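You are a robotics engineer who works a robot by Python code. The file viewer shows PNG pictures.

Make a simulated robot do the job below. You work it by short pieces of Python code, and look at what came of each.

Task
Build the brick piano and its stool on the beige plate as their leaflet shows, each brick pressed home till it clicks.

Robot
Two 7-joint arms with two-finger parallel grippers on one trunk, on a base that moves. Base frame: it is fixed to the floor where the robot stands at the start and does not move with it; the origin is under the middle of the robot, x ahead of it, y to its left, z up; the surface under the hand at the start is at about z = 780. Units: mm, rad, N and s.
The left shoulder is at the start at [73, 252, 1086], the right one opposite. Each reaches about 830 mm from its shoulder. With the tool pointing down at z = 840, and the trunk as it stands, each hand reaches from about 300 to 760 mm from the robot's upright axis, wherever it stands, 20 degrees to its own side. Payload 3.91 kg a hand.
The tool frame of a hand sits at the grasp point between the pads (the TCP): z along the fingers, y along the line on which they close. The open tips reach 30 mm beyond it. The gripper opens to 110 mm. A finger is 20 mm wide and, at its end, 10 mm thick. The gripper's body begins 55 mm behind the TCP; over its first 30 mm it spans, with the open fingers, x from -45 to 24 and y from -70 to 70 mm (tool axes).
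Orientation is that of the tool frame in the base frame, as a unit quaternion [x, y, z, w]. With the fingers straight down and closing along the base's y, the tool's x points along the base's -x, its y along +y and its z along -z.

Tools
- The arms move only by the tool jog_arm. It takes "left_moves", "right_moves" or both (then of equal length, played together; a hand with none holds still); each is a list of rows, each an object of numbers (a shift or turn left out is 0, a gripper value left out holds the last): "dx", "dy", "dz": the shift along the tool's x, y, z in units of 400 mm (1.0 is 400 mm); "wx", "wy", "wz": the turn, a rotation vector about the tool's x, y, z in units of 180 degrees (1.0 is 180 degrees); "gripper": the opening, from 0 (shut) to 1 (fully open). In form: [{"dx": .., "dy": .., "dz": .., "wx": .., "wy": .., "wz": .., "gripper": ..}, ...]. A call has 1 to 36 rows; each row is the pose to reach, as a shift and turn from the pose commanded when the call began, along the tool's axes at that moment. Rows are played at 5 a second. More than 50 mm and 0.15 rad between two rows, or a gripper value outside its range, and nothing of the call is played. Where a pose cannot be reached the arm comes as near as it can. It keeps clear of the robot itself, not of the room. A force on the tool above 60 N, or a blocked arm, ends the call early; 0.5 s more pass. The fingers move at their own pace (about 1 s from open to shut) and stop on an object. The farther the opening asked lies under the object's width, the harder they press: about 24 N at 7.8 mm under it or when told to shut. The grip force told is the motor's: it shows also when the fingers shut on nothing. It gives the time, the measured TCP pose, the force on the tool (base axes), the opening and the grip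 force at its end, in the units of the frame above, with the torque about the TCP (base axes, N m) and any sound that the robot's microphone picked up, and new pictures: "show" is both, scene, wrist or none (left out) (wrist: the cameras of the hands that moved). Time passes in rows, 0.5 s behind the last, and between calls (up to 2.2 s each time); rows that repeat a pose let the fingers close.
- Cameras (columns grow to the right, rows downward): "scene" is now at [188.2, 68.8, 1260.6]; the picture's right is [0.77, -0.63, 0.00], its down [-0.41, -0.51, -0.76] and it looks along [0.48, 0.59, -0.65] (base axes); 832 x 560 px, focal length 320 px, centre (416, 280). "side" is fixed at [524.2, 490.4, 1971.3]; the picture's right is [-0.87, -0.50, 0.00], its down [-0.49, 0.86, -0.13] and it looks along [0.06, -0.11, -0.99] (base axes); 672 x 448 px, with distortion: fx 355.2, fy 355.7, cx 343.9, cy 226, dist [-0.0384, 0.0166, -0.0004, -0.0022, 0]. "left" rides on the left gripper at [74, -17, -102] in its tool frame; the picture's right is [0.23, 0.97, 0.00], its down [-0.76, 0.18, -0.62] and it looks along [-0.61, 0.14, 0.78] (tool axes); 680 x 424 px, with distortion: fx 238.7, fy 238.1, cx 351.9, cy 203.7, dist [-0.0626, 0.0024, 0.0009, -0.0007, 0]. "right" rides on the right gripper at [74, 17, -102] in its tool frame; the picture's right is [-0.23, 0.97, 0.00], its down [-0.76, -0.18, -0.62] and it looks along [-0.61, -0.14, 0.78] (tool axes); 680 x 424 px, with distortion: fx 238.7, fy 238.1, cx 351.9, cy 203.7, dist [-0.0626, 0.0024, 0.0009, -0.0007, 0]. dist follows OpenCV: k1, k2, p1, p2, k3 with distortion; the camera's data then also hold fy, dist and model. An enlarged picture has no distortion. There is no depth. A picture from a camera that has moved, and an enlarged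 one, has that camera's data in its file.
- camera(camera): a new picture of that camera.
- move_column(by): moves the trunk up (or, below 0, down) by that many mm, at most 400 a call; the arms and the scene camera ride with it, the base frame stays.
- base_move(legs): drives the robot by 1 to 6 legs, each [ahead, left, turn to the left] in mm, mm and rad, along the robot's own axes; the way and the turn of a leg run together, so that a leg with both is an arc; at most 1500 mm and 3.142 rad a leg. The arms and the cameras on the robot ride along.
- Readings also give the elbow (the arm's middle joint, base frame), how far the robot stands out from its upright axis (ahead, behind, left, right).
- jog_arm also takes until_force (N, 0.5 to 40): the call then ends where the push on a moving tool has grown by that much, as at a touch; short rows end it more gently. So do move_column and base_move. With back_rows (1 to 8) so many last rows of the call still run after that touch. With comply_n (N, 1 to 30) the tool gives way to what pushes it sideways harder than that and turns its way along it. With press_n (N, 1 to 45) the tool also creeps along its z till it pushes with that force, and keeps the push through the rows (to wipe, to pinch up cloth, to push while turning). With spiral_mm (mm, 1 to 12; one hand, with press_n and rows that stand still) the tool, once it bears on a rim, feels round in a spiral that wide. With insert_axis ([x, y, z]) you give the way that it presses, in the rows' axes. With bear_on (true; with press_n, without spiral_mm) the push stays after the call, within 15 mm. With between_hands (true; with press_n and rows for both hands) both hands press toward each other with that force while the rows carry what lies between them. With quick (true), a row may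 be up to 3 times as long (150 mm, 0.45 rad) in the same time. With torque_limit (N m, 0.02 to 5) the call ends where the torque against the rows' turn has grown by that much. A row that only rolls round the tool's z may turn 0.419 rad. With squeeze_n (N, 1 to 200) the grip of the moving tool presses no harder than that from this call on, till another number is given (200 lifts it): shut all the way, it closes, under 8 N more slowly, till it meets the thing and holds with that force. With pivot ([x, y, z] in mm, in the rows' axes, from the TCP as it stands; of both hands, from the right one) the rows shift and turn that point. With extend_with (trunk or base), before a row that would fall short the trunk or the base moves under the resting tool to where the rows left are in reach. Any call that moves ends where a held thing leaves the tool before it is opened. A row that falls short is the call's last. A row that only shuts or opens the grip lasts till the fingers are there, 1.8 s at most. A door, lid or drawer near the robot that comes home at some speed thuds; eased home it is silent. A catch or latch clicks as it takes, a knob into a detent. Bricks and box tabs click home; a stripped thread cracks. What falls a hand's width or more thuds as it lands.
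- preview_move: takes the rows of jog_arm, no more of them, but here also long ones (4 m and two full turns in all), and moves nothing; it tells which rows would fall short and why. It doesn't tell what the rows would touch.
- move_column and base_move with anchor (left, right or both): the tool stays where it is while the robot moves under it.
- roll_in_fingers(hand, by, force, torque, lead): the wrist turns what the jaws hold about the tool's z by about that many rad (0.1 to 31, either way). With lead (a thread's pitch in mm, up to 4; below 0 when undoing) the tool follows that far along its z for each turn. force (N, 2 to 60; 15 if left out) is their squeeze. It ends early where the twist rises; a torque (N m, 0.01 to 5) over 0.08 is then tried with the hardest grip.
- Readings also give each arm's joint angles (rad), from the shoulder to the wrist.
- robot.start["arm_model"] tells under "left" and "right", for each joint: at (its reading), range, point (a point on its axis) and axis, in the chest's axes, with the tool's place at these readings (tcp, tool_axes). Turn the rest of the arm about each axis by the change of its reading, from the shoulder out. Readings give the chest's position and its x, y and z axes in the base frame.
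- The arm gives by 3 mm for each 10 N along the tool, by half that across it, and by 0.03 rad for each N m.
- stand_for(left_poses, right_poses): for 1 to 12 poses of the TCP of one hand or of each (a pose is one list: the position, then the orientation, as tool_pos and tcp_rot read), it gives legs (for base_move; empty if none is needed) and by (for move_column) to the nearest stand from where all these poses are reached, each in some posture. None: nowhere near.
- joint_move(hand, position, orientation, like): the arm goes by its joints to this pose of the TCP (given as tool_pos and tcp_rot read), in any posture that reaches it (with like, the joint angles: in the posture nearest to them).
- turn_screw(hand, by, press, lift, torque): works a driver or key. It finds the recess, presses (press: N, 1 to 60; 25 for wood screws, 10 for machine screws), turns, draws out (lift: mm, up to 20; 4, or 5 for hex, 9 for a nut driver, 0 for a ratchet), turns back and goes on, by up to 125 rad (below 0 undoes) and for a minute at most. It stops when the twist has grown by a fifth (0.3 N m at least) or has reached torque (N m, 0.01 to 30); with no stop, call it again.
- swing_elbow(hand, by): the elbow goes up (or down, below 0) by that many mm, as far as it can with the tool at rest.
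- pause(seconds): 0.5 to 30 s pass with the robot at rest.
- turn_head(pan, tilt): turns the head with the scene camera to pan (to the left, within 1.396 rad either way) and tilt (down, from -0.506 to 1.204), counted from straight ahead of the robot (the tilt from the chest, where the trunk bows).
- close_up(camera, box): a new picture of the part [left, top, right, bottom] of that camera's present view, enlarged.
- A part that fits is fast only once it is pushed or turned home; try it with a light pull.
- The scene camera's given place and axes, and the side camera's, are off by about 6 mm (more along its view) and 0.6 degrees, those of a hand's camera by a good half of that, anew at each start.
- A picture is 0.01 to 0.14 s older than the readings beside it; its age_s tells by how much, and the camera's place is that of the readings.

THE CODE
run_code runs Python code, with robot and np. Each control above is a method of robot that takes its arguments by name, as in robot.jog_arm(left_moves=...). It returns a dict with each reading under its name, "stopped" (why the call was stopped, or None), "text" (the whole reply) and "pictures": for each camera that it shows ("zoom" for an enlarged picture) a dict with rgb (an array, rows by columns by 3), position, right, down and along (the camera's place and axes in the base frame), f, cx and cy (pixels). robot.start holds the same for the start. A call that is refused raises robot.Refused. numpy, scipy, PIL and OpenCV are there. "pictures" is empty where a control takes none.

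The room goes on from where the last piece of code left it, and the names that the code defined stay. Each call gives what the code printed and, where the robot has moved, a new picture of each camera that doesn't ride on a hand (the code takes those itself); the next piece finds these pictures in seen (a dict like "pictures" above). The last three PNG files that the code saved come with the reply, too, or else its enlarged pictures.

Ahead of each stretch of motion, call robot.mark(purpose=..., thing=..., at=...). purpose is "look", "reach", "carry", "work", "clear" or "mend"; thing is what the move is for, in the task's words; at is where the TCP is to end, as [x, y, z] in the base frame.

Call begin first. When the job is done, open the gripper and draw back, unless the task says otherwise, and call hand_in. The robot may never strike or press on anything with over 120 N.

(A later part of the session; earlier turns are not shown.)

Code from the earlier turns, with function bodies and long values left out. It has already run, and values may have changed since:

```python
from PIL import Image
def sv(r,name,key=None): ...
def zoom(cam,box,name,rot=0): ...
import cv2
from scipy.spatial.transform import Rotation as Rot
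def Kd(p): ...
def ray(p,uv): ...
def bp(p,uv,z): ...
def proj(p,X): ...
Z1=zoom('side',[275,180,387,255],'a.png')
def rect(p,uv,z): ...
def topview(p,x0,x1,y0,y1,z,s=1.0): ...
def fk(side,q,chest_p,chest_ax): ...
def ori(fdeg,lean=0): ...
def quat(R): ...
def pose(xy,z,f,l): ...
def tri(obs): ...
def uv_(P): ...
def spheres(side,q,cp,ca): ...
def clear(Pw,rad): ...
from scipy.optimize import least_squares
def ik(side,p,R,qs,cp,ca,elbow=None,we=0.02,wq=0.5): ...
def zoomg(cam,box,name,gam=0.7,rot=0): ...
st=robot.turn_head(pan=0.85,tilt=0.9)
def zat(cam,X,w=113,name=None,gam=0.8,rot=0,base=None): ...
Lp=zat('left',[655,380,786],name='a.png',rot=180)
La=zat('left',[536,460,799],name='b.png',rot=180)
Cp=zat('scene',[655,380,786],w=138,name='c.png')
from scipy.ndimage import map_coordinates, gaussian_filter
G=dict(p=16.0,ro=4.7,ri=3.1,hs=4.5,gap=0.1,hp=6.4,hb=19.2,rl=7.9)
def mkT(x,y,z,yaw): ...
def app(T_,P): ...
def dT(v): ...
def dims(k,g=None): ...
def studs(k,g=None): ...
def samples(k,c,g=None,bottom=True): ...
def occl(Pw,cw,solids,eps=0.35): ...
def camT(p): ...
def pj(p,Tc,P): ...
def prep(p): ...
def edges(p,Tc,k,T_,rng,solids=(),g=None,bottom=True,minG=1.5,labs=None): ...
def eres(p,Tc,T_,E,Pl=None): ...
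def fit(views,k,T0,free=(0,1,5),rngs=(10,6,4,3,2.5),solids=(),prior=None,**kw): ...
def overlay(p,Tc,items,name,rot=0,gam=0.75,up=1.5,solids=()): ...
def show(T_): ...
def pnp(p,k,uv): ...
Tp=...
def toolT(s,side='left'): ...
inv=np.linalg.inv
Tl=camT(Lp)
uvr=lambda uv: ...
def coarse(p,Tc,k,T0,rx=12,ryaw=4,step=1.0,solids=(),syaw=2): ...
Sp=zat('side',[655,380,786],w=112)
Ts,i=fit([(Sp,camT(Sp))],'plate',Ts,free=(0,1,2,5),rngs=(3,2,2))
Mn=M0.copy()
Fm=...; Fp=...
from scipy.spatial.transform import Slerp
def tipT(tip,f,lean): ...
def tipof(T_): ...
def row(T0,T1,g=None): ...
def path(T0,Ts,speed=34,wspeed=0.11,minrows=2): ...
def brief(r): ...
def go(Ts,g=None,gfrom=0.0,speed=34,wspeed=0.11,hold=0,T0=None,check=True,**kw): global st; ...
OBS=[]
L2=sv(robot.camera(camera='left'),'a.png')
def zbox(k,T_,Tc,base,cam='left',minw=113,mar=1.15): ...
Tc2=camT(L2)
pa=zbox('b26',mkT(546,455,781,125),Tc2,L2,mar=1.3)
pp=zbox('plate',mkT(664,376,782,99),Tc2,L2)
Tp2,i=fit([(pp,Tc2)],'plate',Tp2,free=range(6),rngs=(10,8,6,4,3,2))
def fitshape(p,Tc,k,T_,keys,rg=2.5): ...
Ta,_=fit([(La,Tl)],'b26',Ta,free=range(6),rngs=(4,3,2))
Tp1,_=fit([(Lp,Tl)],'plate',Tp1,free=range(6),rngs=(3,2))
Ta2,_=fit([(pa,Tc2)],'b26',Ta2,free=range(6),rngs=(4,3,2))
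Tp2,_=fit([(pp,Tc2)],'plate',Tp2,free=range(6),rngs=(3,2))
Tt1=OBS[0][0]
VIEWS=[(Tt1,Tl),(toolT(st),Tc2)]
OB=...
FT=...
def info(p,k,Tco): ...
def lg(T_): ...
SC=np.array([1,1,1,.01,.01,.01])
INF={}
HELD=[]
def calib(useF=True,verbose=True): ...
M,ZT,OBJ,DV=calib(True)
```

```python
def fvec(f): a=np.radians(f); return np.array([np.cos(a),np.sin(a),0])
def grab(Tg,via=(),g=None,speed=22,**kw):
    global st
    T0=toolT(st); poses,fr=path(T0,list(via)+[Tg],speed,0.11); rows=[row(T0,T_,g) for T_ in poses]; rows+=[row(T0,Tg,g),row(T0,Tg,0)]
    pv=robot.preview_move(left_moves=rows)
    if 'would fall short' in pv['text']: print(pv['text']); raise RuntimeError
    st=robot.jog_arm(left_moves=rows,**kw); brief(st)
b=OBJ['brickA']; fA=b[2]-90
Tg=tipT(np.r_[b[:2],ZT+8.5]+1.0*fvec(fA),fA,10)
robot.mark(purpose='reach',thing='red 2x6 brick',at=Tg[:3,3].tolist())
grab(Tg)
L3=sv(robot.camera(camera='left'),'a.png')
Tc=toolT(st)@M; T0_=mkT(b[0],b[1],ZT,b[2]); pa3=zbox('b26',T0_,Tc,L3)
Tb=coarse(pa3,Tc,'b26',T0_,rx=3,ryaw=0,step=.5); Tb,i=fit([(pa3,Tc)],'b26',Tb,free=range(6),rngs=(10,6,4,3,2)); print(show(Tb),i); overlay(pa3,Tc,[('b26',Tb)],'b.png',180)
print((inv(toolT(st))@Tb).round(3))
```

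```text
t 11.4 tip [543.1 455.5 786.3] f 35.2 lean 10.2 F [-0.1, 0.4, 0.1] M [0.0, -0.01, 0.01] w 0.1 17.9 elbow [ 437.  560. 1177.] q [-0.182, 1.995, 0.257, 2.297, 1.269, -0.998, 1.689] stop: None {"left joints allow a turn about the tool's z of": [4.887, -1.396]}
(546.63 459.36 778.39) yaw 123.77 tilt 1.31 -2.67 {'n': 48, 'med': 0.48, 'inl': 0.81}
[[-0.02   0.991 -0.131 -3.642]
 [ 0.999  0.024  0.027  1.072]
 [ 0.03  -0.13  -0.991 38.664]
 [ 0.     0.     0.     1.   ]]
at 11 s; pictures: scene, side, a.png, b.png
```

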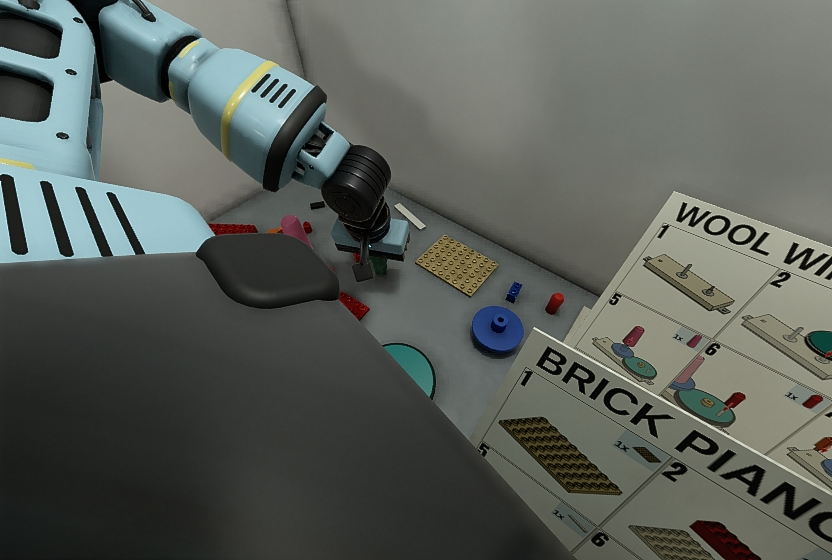

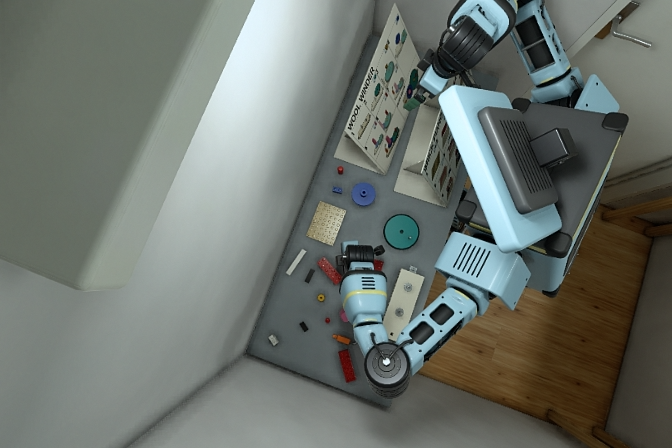

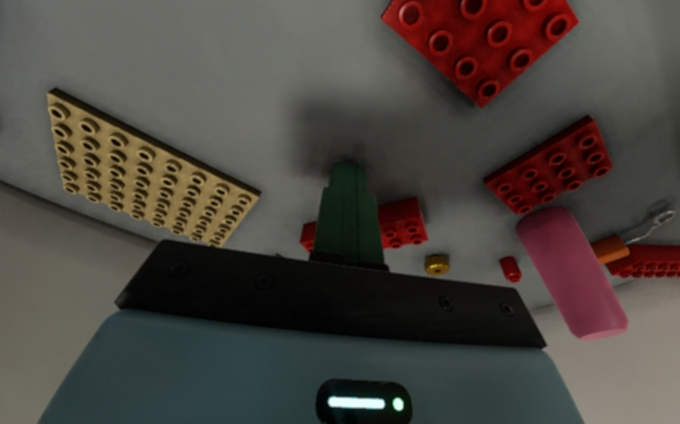

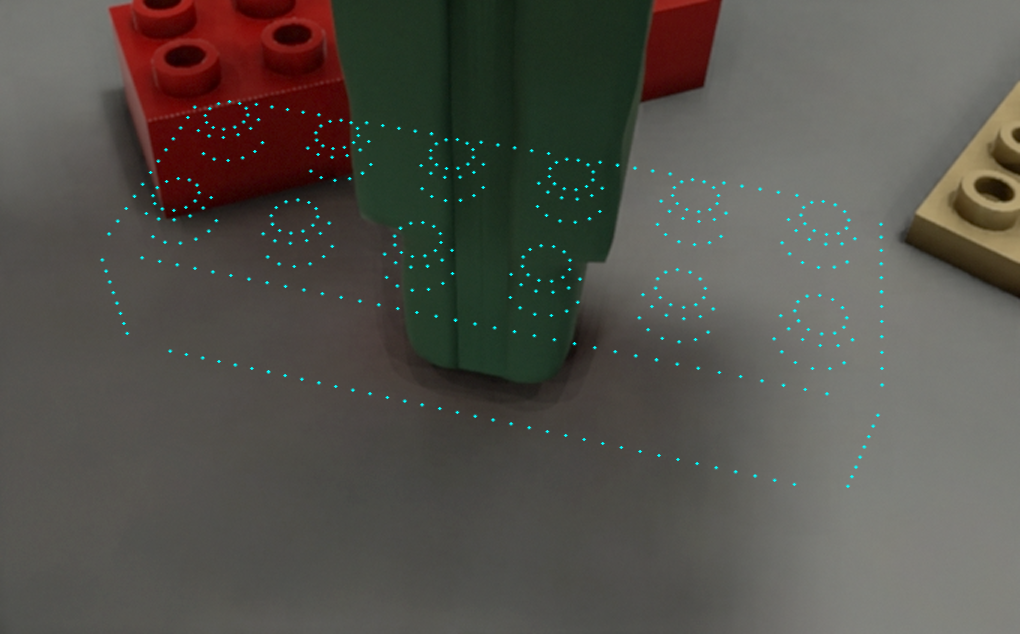

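```python
print(st['text'])
Z4=zoom('side',[275,225,387,300],'a.png')
zoomg('scene',[320,190,460,300],'b.png')
zoomg('left',[270,130,470,290],'c.png',rot=180);
```

```text
time_s: 11.4
left_tool_pos: [538.8, 452.4, 815.8]
left_tcp_rot: [-0.301, 0.949, 0.028, 0.084]
left_contact_force: [-0.1, 0.4, 0.1]
left_mean force: [0.01, -0.09, 0.01]
left_torque: [0.0, -0.01, 0.01]
left_width: 0.1
left_grasp_force: 17.9
left_joint angles: [-0.182, 1.995, 0.257, 2.297, 1.269, -0.998, 1.689]
left_elbow: [340.4, 623.4, 1177.1]
right_tool_pos: [583.1, 2.7, 1175.3]
right_tcp_rot: [-0.003, 0.991, 0.002, 0.131]
right_contact_force: [-0.4, 0.3, 1.1]
right_mean force: [0.23, -0.02, 0.01]
right_torque: [0.01, -0.04, 0.02]
right_width: 110.2
right_grasp_force: 0.0
right_joint angles: [2.559, 0.387, -1.232, 1.78, 1.843, -1.923, 1.471]
right_elbow: [510.0, -280.0, 1234.2]
left joints allow a turn about the tool's z of: [4.887, -1.396]
trunk travel left (down, up): [-350.0, 165.0]
robot x, y, heading: [151.2, 70.5, 0.003]
stands out: [459.0, 306.0, 632.0, 419.0]
chest position: [207.9, 72.9, 1094.4]
chest axes: [[0.8592, 0.0015, -0.5116], [-0.0017, 1.0, 0.0], [0.5116, 0.0009, 0.8592]]
head pan, tilt: [0.85, 0.902]
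at 11 s; pictures: a.png, b.png, c.png
```

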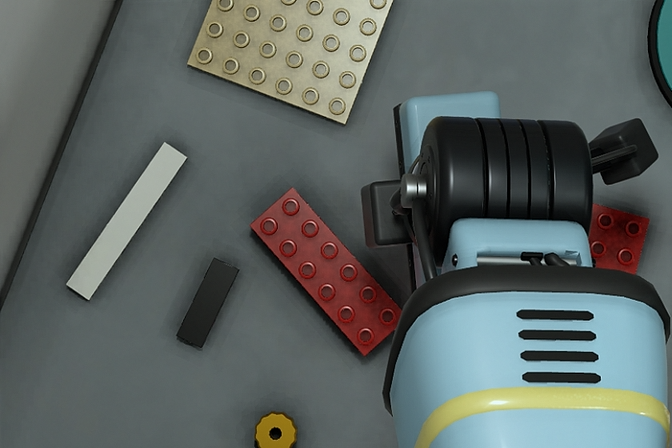

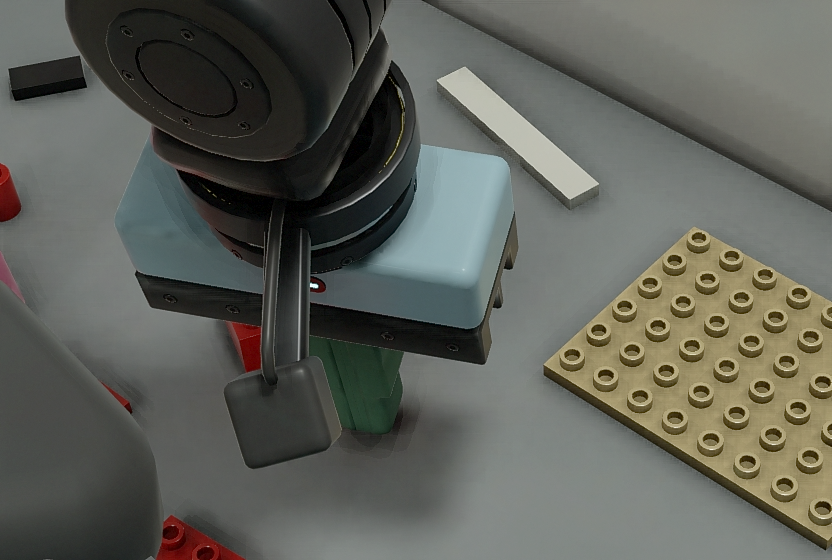

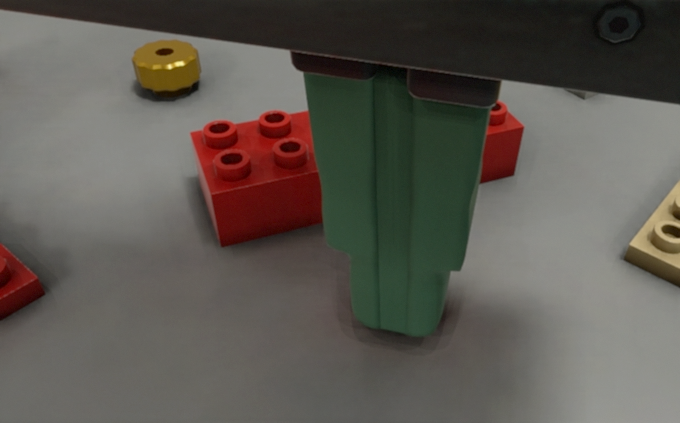

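```python
Tt=toolT(st); Tc=Tt@M; TP=mkT(*OBJ['plate'][:2],ZT,OBJ['plate'][2])
pp3=zbox('plate',TP,Tc,L3); Tp3,i=fit([(pp3,Tc)],'plate',TP,free=range(6),rngs=(10,8,6,4,3,2)); print('plate by hand cam',show(Tp3),i)
VIEWS.append((Tt,camT(L3))); OB.append((2,'plate','plate',pp3,inv(Tc)@Tp3))
Cs=robot.close_up(camera='scene',box=[355,205,505,306])['pictures']['zoom']
Tps,i=fit([(Cs,camT(Cs))],'plate',Tp,free=range(6),rngs=(8,6,4,3,2)); print('plate by scene',show(Tps),i)
Tsc=TP@inv(Tps)@camT(Cs)   # scene camera in the hand's world
a=cv2.resize((255*(Cs['rgb']/255.)**.6).astype(np.uint8),None,fx=1.5,fy=1.5,interpolation=cv2.INTER_CUBIC)
pts=[(x,y,z) for x in(-10,10) for y in(-10,0,10) for z in(30,)]
for q_,(u,v) in zip(pts,(pj(Cs,Tsc,app(Tt,pts))+.5)*1.5): cv2.circle(a,(int(u),int(v)),2,(255,255,0),-1)
Image.fromarray(a[300:700,0:600]).resize((1200,800)).save('a.png')
M,ZT,OBJ,DV=calib(True); calib(False)
TP=mkT(*OBJ['plate'][:2],ZT,OBJ['plate'][2]); Tsd=TP@inv(Ts)@camT(Sp); 
def bpT(p,Tc,uv,z):
    q=dict(p); q.update(position=Tc[:3,3],right=Tc[:3,0],down=Tc[:3,1],along=Tc[:3,2]); return bp(q,uv,z)
c=bpT(Z4,Tsd,[(293,188),(251,226),(362,355)],ZT+19); cen=(c[0]+c[2])/2; d=c[2]-c[1]; print(cen,np.degrees(np.arctan2(d[1],d[0])))
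Tc=Tt@M; T0_=mkT(cen[0],cen[1],ZT,np.degrees(np.arctan2(d[1],d[0]))); pb=zbox('b26',T0_,Tc,L3,mar=1.3)
Tb=coarse(pb,Tc,'b26',T0_,rx=5,ryaw=2); Tb,i=fit([(pb,Tc)],'b26',Tb,rngs=(8,6,4,3,2)); print(show(Tb),i); overlay(pb,Tc,[('b26',Tb)],'b.png',180)
```

```text
plate by hand cam (662.54 375.07 777.99) yaw 98.69 tilt -0.09 0.01 {'n': 1319, 'med': 0.54, 'inl': 0.96}
plate by scene (660.89 384.10 779.74) yaw 99.35 tilt -0.08 -0.55 {'n': 1406, 'med': 0.09, 'inl': 1.0}
M pos [ 77.97 -15.67 -96.83] drot deg [0.02 0.14 0.11] sd [0.53 1.23 1.5  0.13 0.31 0.28 1.88 0.24 1.9 ] table 778.26 finger [ 9.58 29.54] chi2 12.2 32
{'brickA': array([543.56, 455.16, 125.15]), 'plate': array([662.89, 374.91,  98.83])}
M pos [ 77.32 -17.07 -99.79] drot deg [0.   0.14 0.13] sd [2.04 2.22 2.61 0.13 0.62 0.6  3.29 1.   3.  ] table 781.27 finger [10. 30.] chi2 10.2 24
{'brickA': array([544.43, 454.02, 125.14]), 'plate': array([663.74, 373.77,  98.81])}
[573.9108 505.6192 797.2572] 160.85657333560872
(572.89 506.49 778.26) yaw 161.23 tilt 0.00 0.00 {'n': 197, 'med': 0.29, 'inl': 0.98}
at 11 s; pictures: a.png, b.png
```

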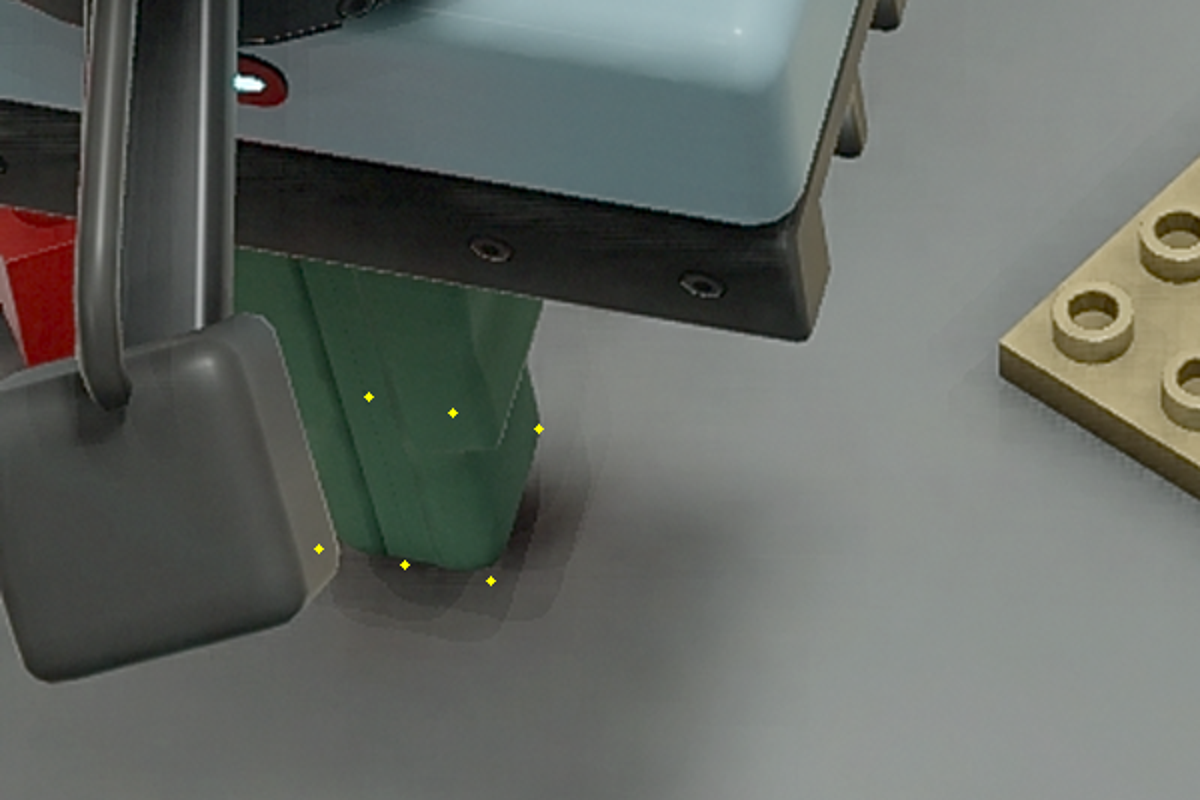

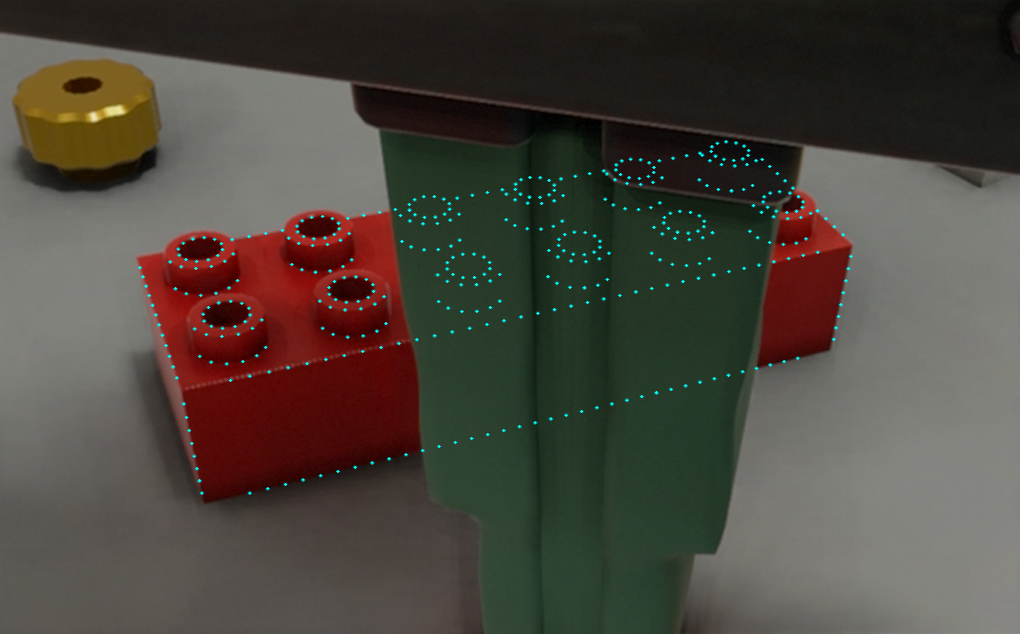

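```python
def hit(p,Tc,uv,n,d):
    q=dict(p); q.update(position=Tc[:3,3],right=Tc[:3,0],down=Tc[:3,1],along=Tc[:3,2]); v=ray(q,uv); t=(d-Tc[:3,3]@n)/(v@n); return Tc[:3,3]+v*t[:,None]
Cb=zoomg('scene',[320,190,460,300],'a.png'); 
print('rail corners (tool)',hit(Cb,inv(Tt)@Tsc,[(486,364),(150,309)],np.array([0,0,1.]),-55))
print('table edge by side',uv_(bpT(Z1,Tsd,[(228,2),(51,446)],ZT)),'dark band far side',uv_(bpT(Z1,Tsd,[(219,2),(45,446)],ZT)))
print('table edge by scene',uv_(bpT(Cp,Tsc,[(370,2),(830,238)],ZT)),'plate',uv_(TP[:3,3]))
Zc=zoomg('side',[130,300,330,448],'b.png'); Cc=zoomg('scene',[230,0,430,200],'c.png')
```

```text
rail corners (tool) [[ 21.3047 -56.1887 -55.    ]
 [ 22.6541  54.0696 -55.    ]]
table edge by side [[811.5879 137.9336 778.2572]
 [813.0957 411.4474 778.2572]] dark band far side [[816.4599 139.7442 778.2572]
 [816.2578 412.6225 778.2572]]
table edge by scene [[811.5732 350.465  778.2572]
 [811.9917 168.3167 778.2572]] plate [714.7597 262.8618 778.2572]
at 11 s; pictures: a.png, b.png, c.png
```

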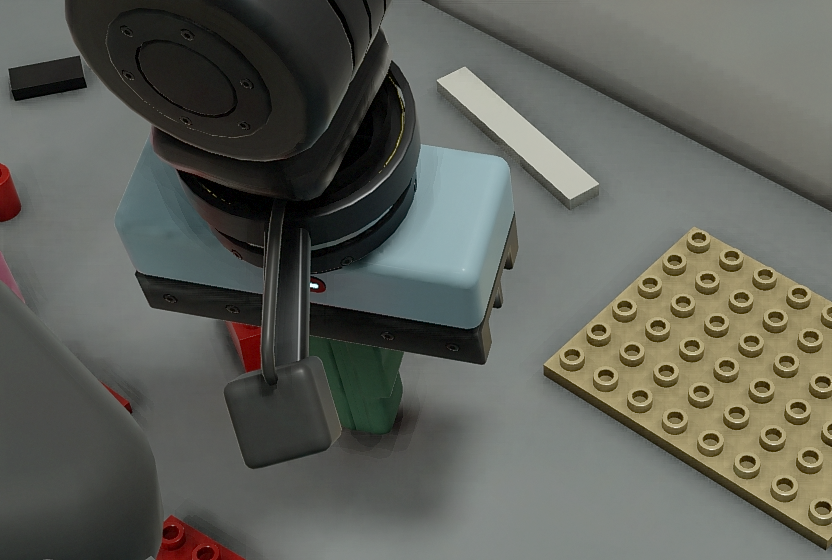

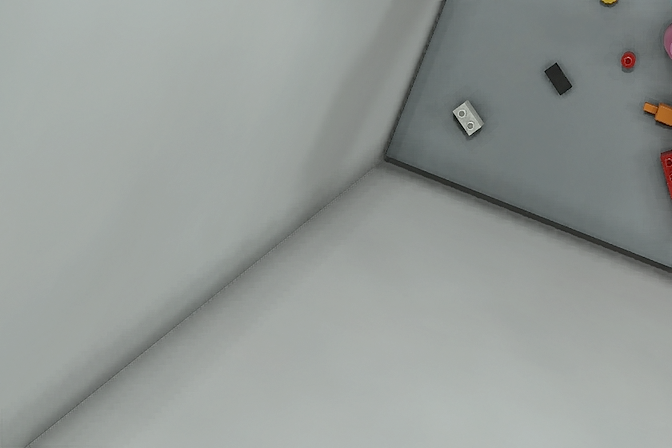

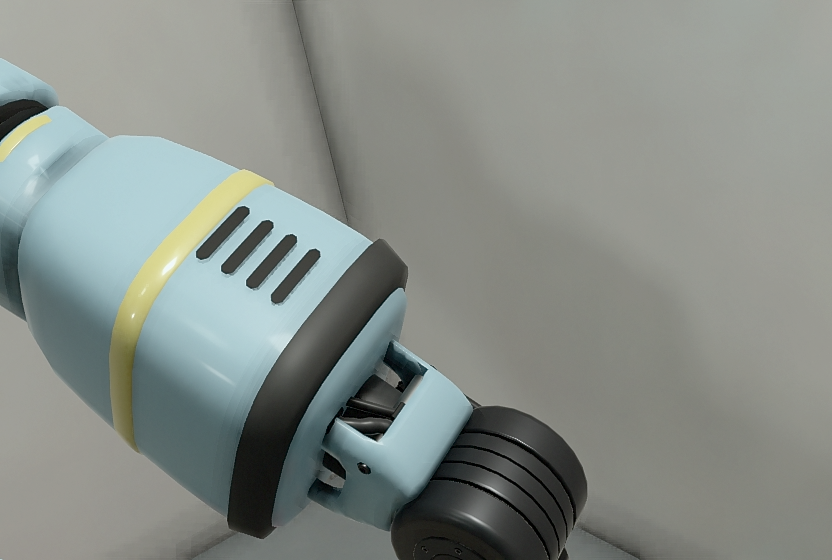

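```python
def grab(Tg,via=(),g=None,speed=26,gfrom=0,**kw):
    global st
    T0=toolT(st); poses,fr=path(T0,list(via)+[Tg],speed,0.115); rows=[row(T0,T_,g if f_>=gfrom else None) for T_,f_ in zip(poses,fr)]; rows+=[row(T0,Tg,g),row(T0,Tg,0)]
    pv=robot.preview_move(left_moves=rows)
    if 'would fall short' in pv['text']: print(pv['text']); raise RuntimeError
    st=robot.jog_arm(left_moves=rows,**kw); brief(st)
def yaw(T_): return np.degrees(np.arctan2(T_[1,0],T_[0,0]))
c=Tb[:3,3]; fA=yaw(Tb)-180
Tg=tipT([c[0],c[1],ZT+8.0],fA,0)
robot.mark(purpose='mend',thing='red 2x6 brick',at=Tg[:3,3].tolist())
grab(Tg,via=[tipT([545,459,814],24,8),tipT([c[0]-1,c[1]-2,818],fA+3,0),tipT([c[0],c[1],803],fA,0)],g=50,squeeze_n=12)
L4=sv(robot.camera(camera='left'),'a.png')
Tt=toolT(st); Tc=Tt@M; pa4=zbox('b26',Tb,Tc,L4)
Tb2=coarse(pa4,Tc,'b26',Tb,rx=3,ryaw=2,step=.5); Tb2,i=fit([(pa4,Tc)],'b26',Tb2,free=range(6),rngs=(10,6,4,3,2)); print(show(Tb2),i); overlay(pa4,Tc,[('b26',Tb2)],'b.png',180)
print((inv(Tt)@Tb2).round(3))
```

```text
t 15.3 tip [574.4 506.9 785.3] f -18.6 lean 0.3 F [0.3, 0.7, -0.5] M [0.02, 0.01, -0.03] w 31.1 11.2 elbow [ 439.  564. 1172.] q [-0.204, 1.986, 0.274, 1.972, 1.688, -0.99, 0.246] stop: None {"left joints allow a turn about the tool's z of": [3.142, -2.793]}
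(573.82 507.30 778.15) yaw 161.54 tilt 0.03 -0.05 {'n': 363, 'med': 0.28, 'inl': 0.96}
[[ 1.    -0.003 -0.     0.647]
 [-0.003 -1.    -0.007  0.224]
 [-0.     0.007 -1.    37.146]
 [ 0.     0.     0.     1.   ]]
at 15 s; pictures: scene, side, a.png, b.png
```

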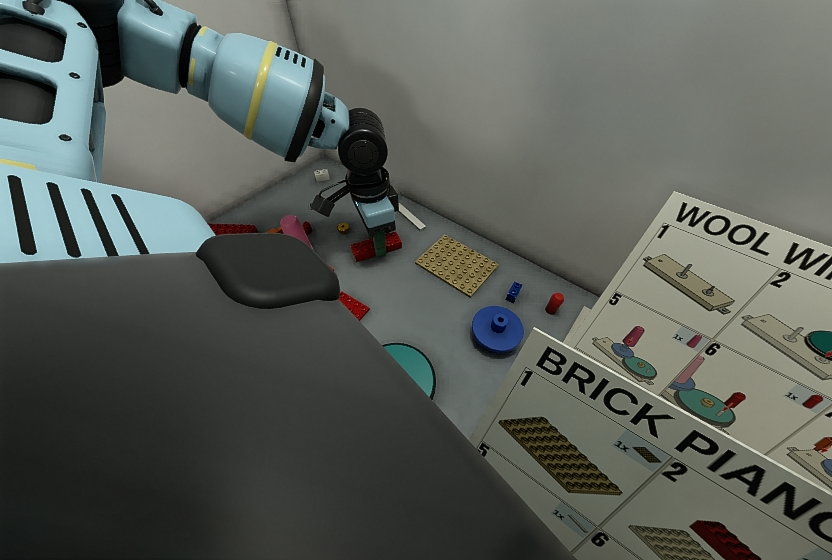

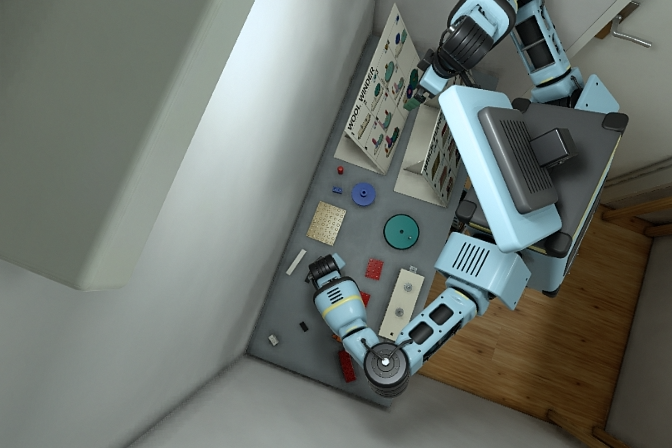

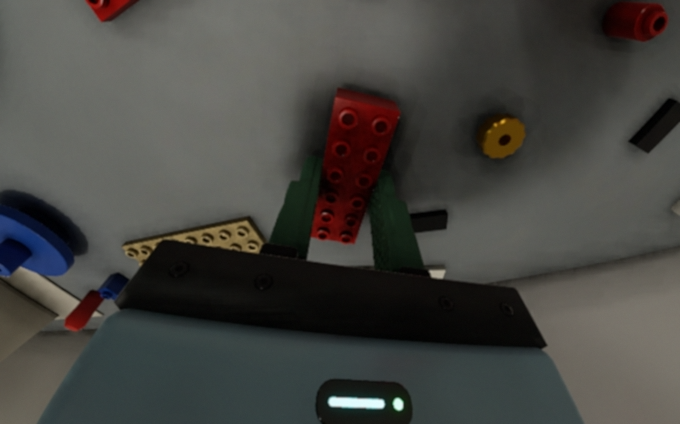

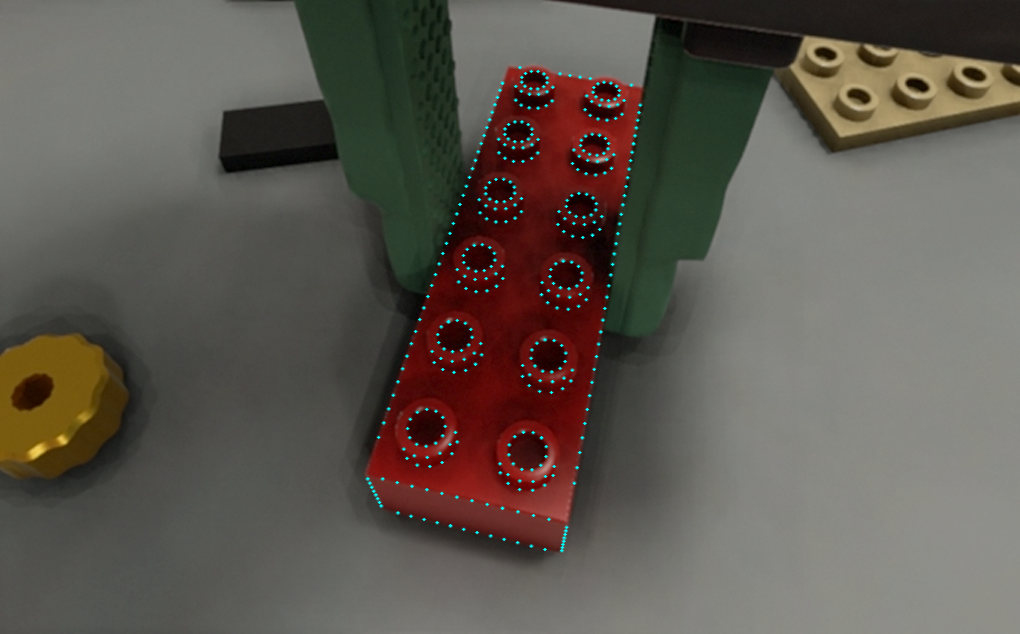

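```python
HELD.append(inv(Tc)@Tb2)
def slot(c,r,z,yw=0): return mkT((3.5-c)*16,(r-2.5)*16,z,yw)
SL=dict(brickA=('b26',slot(3.5,0.5,6.4)),legL=('leg',slot(1,3,6.4)),legR=('leg',slot(6,3,6.4)),pL=('p34',slot(2,1.5,25.6,90)),pR=('p34',slot(5,1.5,25.6,90)),
        wt=('t16',slot(3.5,3,32)),k2=('t12',slot(1.5,2,32)),k3=('t13',slot(5,2,32)),brickB=('b26',slot(3.5,0.5,32)),white=('b12',slot(3.5,1,51.2)),blue=('b12',slot(3.5,5,6.4)))
BUILT=[]
def up(T_,dz): T2=T_.copy(); T2[2,3]+=dz; return T2
def mix(Ta_,Tb_,s,z=None):
    T_=np.eye(4); T_[:3,:3]=Slerp([0,1],Rot.from_matrix([Ta_[:3,:3],Tb_[:3,:3]]))(s).as_matrix(); tp=tipof(Ta_)*(1-s)+tipof(Tb_)*s
    if z is not None: tp[2]=z
    T_[:3,3]=tp-30*T_[:3,2]; return T_
Hd=inv(Tt)@Tb2
Tpl=TP@SL['brickA'][1]@inv(Hd); Th=up(Tpl,9)
print(show(Tpl),tipof(Tpl))
robot.mark(purpose='carry',thing='red 2x6 brick',at=Tpl[:3,3].tolist())
go([up(Tt,20),mix(Tt,Th,0.15,822),mix(Tt,Th,0.9,822),Th],speed=30)
L5=sv(robot.camera(camera='left'),'a.png')
```

```text
(694.63 379.20 821.80) yaw 98.64 tilt 0.02 -179.61 [694.4291 379.1618 791.8046]
t 18.5 tip [696.3 378.6 800.8] f -81.3 lean 0.6 F [0.2, -0.8, 0.2] M [-0.04, 0.0, 0.01] w 30.9 11.3 elbow [ 555.  447. 1172.] q [-0.614, 2.419, 0.738, 1.646, 1.894, -1.035, -0.724] stop: None {"left joints allow a turn about the tool's z of": [2.269, -3.84]}
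at 19 s; pictures: scene, side, a.png
```

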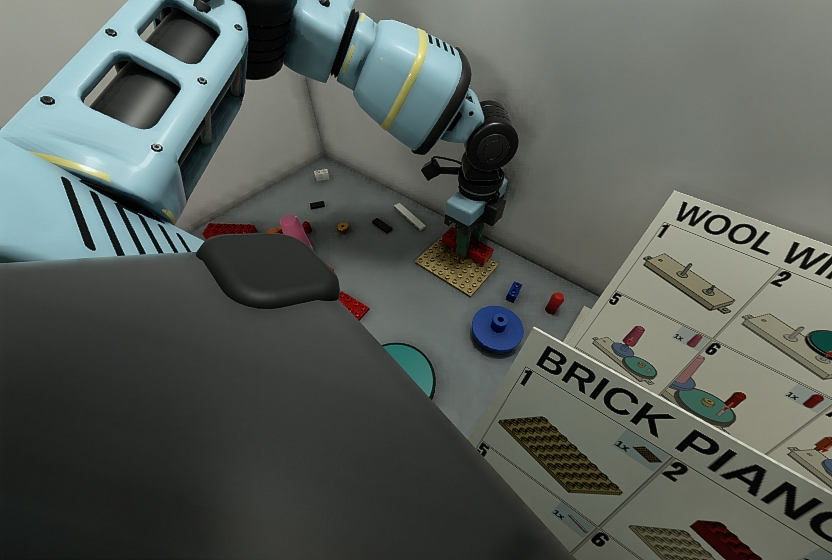

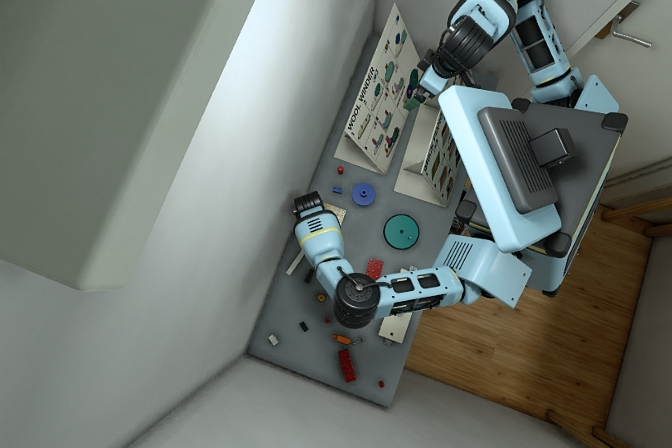

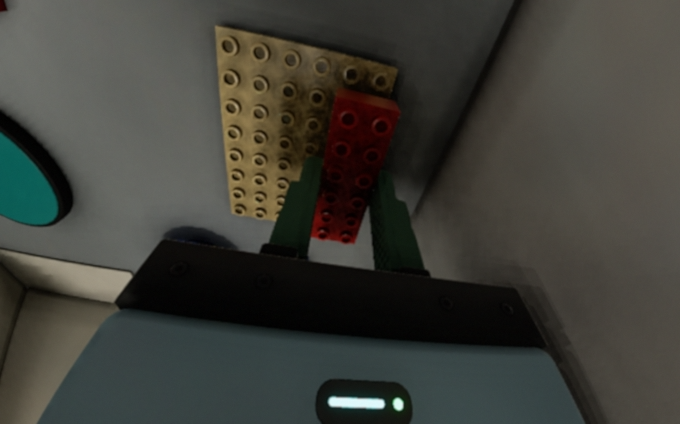

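```python
def tiles(items,Tc,cam='left',w=None,base=None,maxn=6):
    base=base or list(robot.camera(camera=cam)['pictures'].values())[0]; Hh,Ww=base['rgb'].shape[:2]; w=w or Ww/5.0; h=w*Hh/Ww; uv=[]
    for k,T_ in items:
        L,W,H=dims(k); uv.append(pj(base,Tc,app(T_,[(x*L/2,y*W/2,z) for x in(-1,1) for y in(-1,1) for z in(0,H+4)])))
    uv=np.concatenate(uv); lo=np.clip(uv.min(0)-6,0,[Ww,Hh]); hi=np.clip(uv.max(0)+6,0,[Ww,Hh if cam!='left' else 275])
    while np.ceil((hi[0]-lo[0])/w)*np.ceil((hi[1]-lo[1])/h)>maxn: w*=1.1; h*=1.1
    nx=int(np.ceil((hi[0]-lo[0])/w)); ny=int(np.ceil((hi[1]-lo[1])/h)); c=(lo+hi)/2; out=[]
    for i in range(nx):
        for j in range(ny):
            u=np.clip(c[0]+(i-(nx-1)/2)*w,w/2,Ww-w/2); v=np.clip(c[1]+(j-(ny-1)/2)*h,h/2,Hh-h/2)
            out.append(robot.close_up(camera=cam,box=[int(u-w/2),int(v-h/2),int(u+w/2),int(v+h/2)])['pictures']['zoom'])
    return out
def fitA(pics,Tc,asm,T0,free=range(6),rngs=(12,8,5,3,2.5),solids=(),pri=0.05,**kw):
    T_=T0.copy(); free=list(free)
    def mk(x): v=np.zeros(6); v[free]=x; return T_@dT(v*SC)
    for rg in rngs:
        al=[(k,T_@r_) for k,r_ in asm]; Es=[]
        for p in pics:
            for j,(k,r_) in enumerate(asm):
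                E=edges(p,Tc,k,T_@r_,rg,al[:j]+al[j+1:]+list(solids),**kw)
                if len(E['idx']): Es.append((p,r_,E))
        def res(x): Tn=mk(x); return np.concatenate([eres(p,Tc,Tn@r_,E) for p,r_,E in Es]+[x*pri])
        s=least_squares(res,np.zeros(len(free)),loss='cauchy',f_scale=max(rg/4,0.6)); T_=mk(s.x)
    r_=s.fun[:-len(free)]; sd=np.sqrt(np.diag(inv(s.jac.T@s.jac)))*2
    return T_,dict(n=len(r_),med=round(float(np.median(abs(r_))),2),inl=round(float((abs(r_)<1).mean()),2),sd=sd.round(2).tolist())
I4=np.eye(4)
def ASM(): return [('plate',I4)]+[SL[n] for n in BUILT]
def world(TP_): return [(k,TP_@r_) for k,r_ in ASM()]
def err(TP_,Th_,name): return show(inv(TP_@SL[name][1])@Th_)
def measure(name,rg=(14,10,6,4,3,2.5),hfree=range(6),scene=True,hr=(8,5,3,2.5)):
    global TPm,THm,Hd,Tt,Tsc,TPs
    k=SL[name][0]; Tt=toolT(st); Tc=Tt@M; base=list(robot.camera(camera='left')['pictures'].values())[0]
    THm=Tt@Hd; ph=tiles([(k,THm)],Tc,base=base,w=114)
    THm,i=fitA(ph,Tc,[(k,I4)],THm,free=hfree,rngs=hr); Hd=inv(Tt)@THm; print('held in tool',show(Hd@np.diag([1,-1,-1,1.])),i)
    pp_=tiles(world(TP),Tc,base=base,w=136)
    TPm,i=fitA(pp_,Tc,ASM(),TP,free=(0,1,2,5),rngs=rg[:3],solids=[(k,THm)]); TPm,i=fitA(pp_,Tc,ASM(),TPm,rngs=rg[3:],solids=[(k,THm)]); print('plate',show(TPm),i)
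    print('HAND: held vs slot',err(TPm,THm,name))
    po=zbox(k,THm,Tc,base,minw=200,mar=1.5); overlay(po,Tc,world(TPm)+[(k,THm)],'a.png',180)
    if scene:
        ps=robot.close_up(camera='scene',box=[390,205,529,299])['pictures']['zoom']
        T1,i=fitA([ps],Tsc,ASM(),TP,rngs=(6,4,3,2),solids=[(k,THm)]); Tsc=TP@inv(T1)@Tsc
        T2,i2=fitA([ps],Tsc,[(k,I4)],TP@inv(TPm)@THm,free=(0,1,5),rngs=(5,3,2),solids=world(TP)); print('SCENE: held vs slot',err(TP,T2,name),i['med'],i2)
        overlay(ps,Tsc,[(k,T2)],'b.png',solids=world(TP))
    return base,pp_
base,pp_=measure('brickA')
```

```text
held in tool (0.79 0.12 36.86) yaw -0.20 tilt 0.17 -0.24 {'n': 355, 'med': 0.43, 'inl': 0.79, 'sd': [0.07, 0.09, 0.1, 0.42, 0.17, 0.1]}
plate (662.87 374.70 779.61) yaw 99.07 tilt 0.51 -1.17 {'n': 580, 'med': 0.99, 'inl': 0.5, 'sd': [0.07, 0.07, 0.22, 0.4, 0.23, 0.09]}
HAND: held vs slot (-0.73 -1.99 7.23) yaw -0.22 tilt -0.64 1.51
SCENE: held vs slot (-0.04 -2.30 7.23) yaw 0.27 tilt -0.65 1.50 0.1 {'n': 243, 'med': 0.58, 'inl': 0.63, 'sd': [0.2, 0.13, 0.42]}
at 19 s; pictures: a.png, b.png
```

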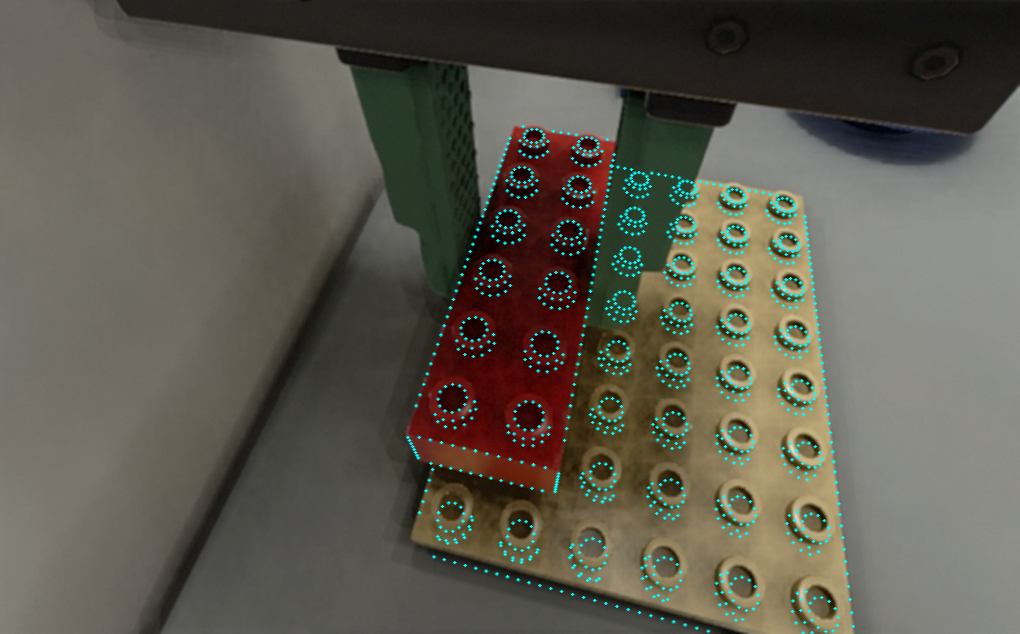

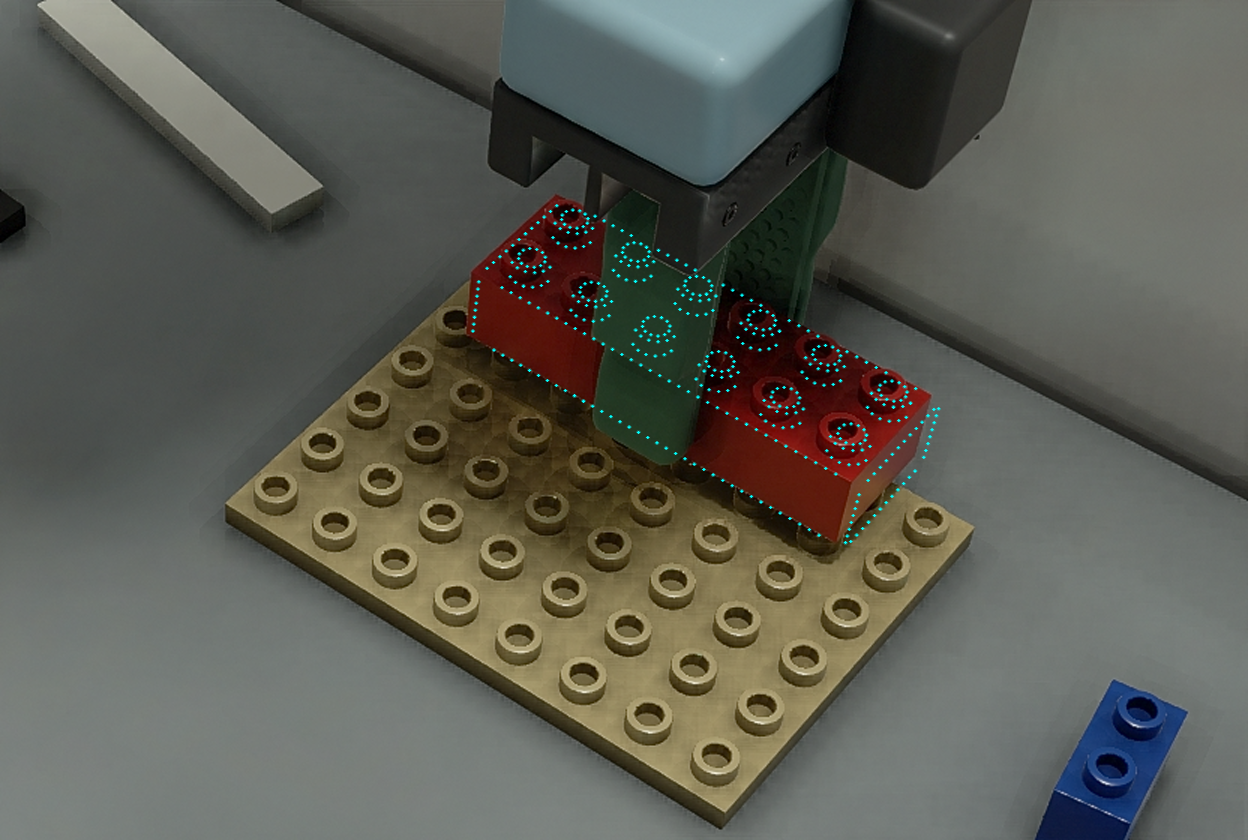

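```python
def coarseA(pics,Tc,asm,T0,rx=4,step=0.5,zs=(0,),yaws=(0,),solids=()):
    al=[(k,T0@r_) for k,r_ in asm]; Pl=[];Tl_=[];Wt=[]
    for k,r_ in asm:
        P_,T_,Lb=samples(k,app(inv(T0@r_),Tc[:3,3])); ok=~occl(app(T0@r_,P_),Tc[:3,3],al+list(solids)); Pl.append(app(r_,P_[ok])); Tl_.append(T_[ok]@r_[:3,:3].T); Wt.append(np.where(Lb[ok]<3,2.,1.))
    Pl,Tl_,Wt=map(np.concatenate,(Pl,Tl_,Wt)); gs=np.arange(-rx,rx+.01,step); D=np.array([(x,y,z) for x in gs for y in gs for z in zs]); best=(-1,None)
    for yw in yaws:
        T1=T0@mkT(0,0,0,yw); sc=np.zeros(len(D))
        for p in pics:
            prep(p)
            if 'gx' not in p:
                a=np.stack([gaussian_filter(p['g'][...,i],1.5) for i in range(3)],-1); p['gy'],p['gx']=np.gradient(a,axis=(0,1))
            H,W=p['rgb'].shape[:2]; uv=pj(p,Tc,app(T1,Pl)); m0=(uv[:,0]>-30)&(uv[:,0]<W+30)&(uv[:,1]>-30)&(uv[:,1]<H+30)
            if not m0.any(): continue
            t=pj(p,Tc,app(T1,Pl[m0]+.2*Tl_[m0]))-uv[m0]; t/=np.linalg.norm(t,axis=1,keepdims=True)+1e-9; n=np.stack([-t[:,1],t[:,0]],1)
            uv=np.round(pj(p,Tc,app(T1,(Pl[m0][None]+D[:,None]).reshape(-1,3)))).astype(int).reshape(len(D),-1,2); m=(uv[...,0]>=0)&(uv[...,0]<W)&(uv[...,1]>=0)&(uv[...,1]<H)
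            u=uv[...,0].clip(0,W-1); v=uv[...,1].clip(0,H-1); gx=p['gx'][v,u]; gy=p['gy'][v,u]
            g=np.linalg.norm(gx*n[None,:,:1]+gy*n[None,:,1:],axis=2)-0.7*np.linalg.norm(gx*t[None,:,:1]+gy*t[None,:,1:],axis=2)
            sc+=(np.clip(g,-3,3)*m*~p['mask'][v,u]*Wt[m0]).sum(1)
        j=sc.argmax()
        if sc[j]>best[0] or best[1] is None: best=(sc[j],T1@mkT(*D[j],0))
    return best[1]
def measure(name,hfree=range(6),scene=True,hrx=1.5,hyaws=(0,),sfree=(0,1,5)):
    global TPm,THm,Hd,Tt,Tsc,TPs,MB
    k=SL[name][0]; Tt=toolT(st); Tc=Tt@M; base=list(robot.camera(camera='left')['pictures'].values())[0]
    THm=Tt@Hd; ph=tiles([(k,THm)],Tc,base=base,w=114); po=zbox(k,THm,Tc,base,minw=230,mar=1.6)
    THm=coarseA(ph,Tc,[(k,I4)],THm,rx=hrx,step=.25,yaws=hyaws)
    THm,i=fitA(ph,Tc,[(k,I4)],THm,free=hfree,rngs=(6,5,4,3,3)); Hd=inv(Tt)@THm; print('held in tool',show(Hd@np.diag([1,-1,-1,1.])),i)
    pp_=tiles(world(TP),Tc,base=base,w=136)
    TPm=coarseA([po],Tc,ASM(),TP,zs=(-1,0,1),solids=[(k,THm)]); TPm,i=fitA([po],Tc,ASM(),TPm,rngs=(4,3,2),solids=[(k,THm)])
    TPm,i=fitA(pp_,Tc,ASM(),TPm,rngs=(4,3,2.5),solids=[(k,THm)]); print('plate',show(TPm),i)
    print('HAND: held vs slot',err(TPm,THm,name))
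    overlay(po,Tc,world(TPm)+[(k,THm)],'a.png',180); MB=(Tt,camT(base),po,inv(Tc)@TPm)
    if scene:
        ps=robot.close_up(camera='scene',box=[390,205,529,299])['pictures']['zoom']
        T1=coarseA([ps],Tsc,ASM(),TP,rx=3,solids=[(k,TP@inv(TPm)@THm)]); T1,i=fitA([ps],Tsc,ASM(),T1,rngs=(4,3,2),solids=[(k,TP@inv(TPm)@THm)])
        T2,i2=fitA([ps],Tsc,[(k,I4)],T1@inv(TPm)@THm,free=sfree,rngs=(4,3,2),solids=world(T1)); print('SCENE: held vs slot',err(T1,T2,name),i2,'plate moved',show(inv(TP)@T1),i['med'])
        overlay(ps,Tsc,[(k,T2)],'b.png',solids=world(T1))
measure('brickA')
```

```text
held in tool (0.78 0.12 36.87) yaw -0.20 tilt 0.17 -0.22 {'n': 358, 'med': 0.44, 'inl': 0.76, 'sd': [0.07, 0.09, 0.09, 0.38, 0.16, 0.09]}
plate (663.21 372.62 778.99) yaw 98.85 tilt 0.10 -0.17 {'n': 766, 'med': 0.25, 'inl': 0.86, 'sd': [0.05, 0.04, 0.12, 0.21, 0.12, 0.05]}
HAND: held vs slot (1.60 -1.73 8.45) yaw 0.02 tilt -0.23 0.52
SCENE: held vs slot (1.61 -1.65 8.45) yaw 0.07 tilt -0.23 0.52 {'n': 320, 'med': 0.24, 'inl': 0.99, 'sd': [0.08, 0.09, 0.26]} plate moved (0.00 -0.00 -0.00) yaw -0.00 tilt 0.00 0.00 0.09
at 19 s; pictures: a.png, b.png
```

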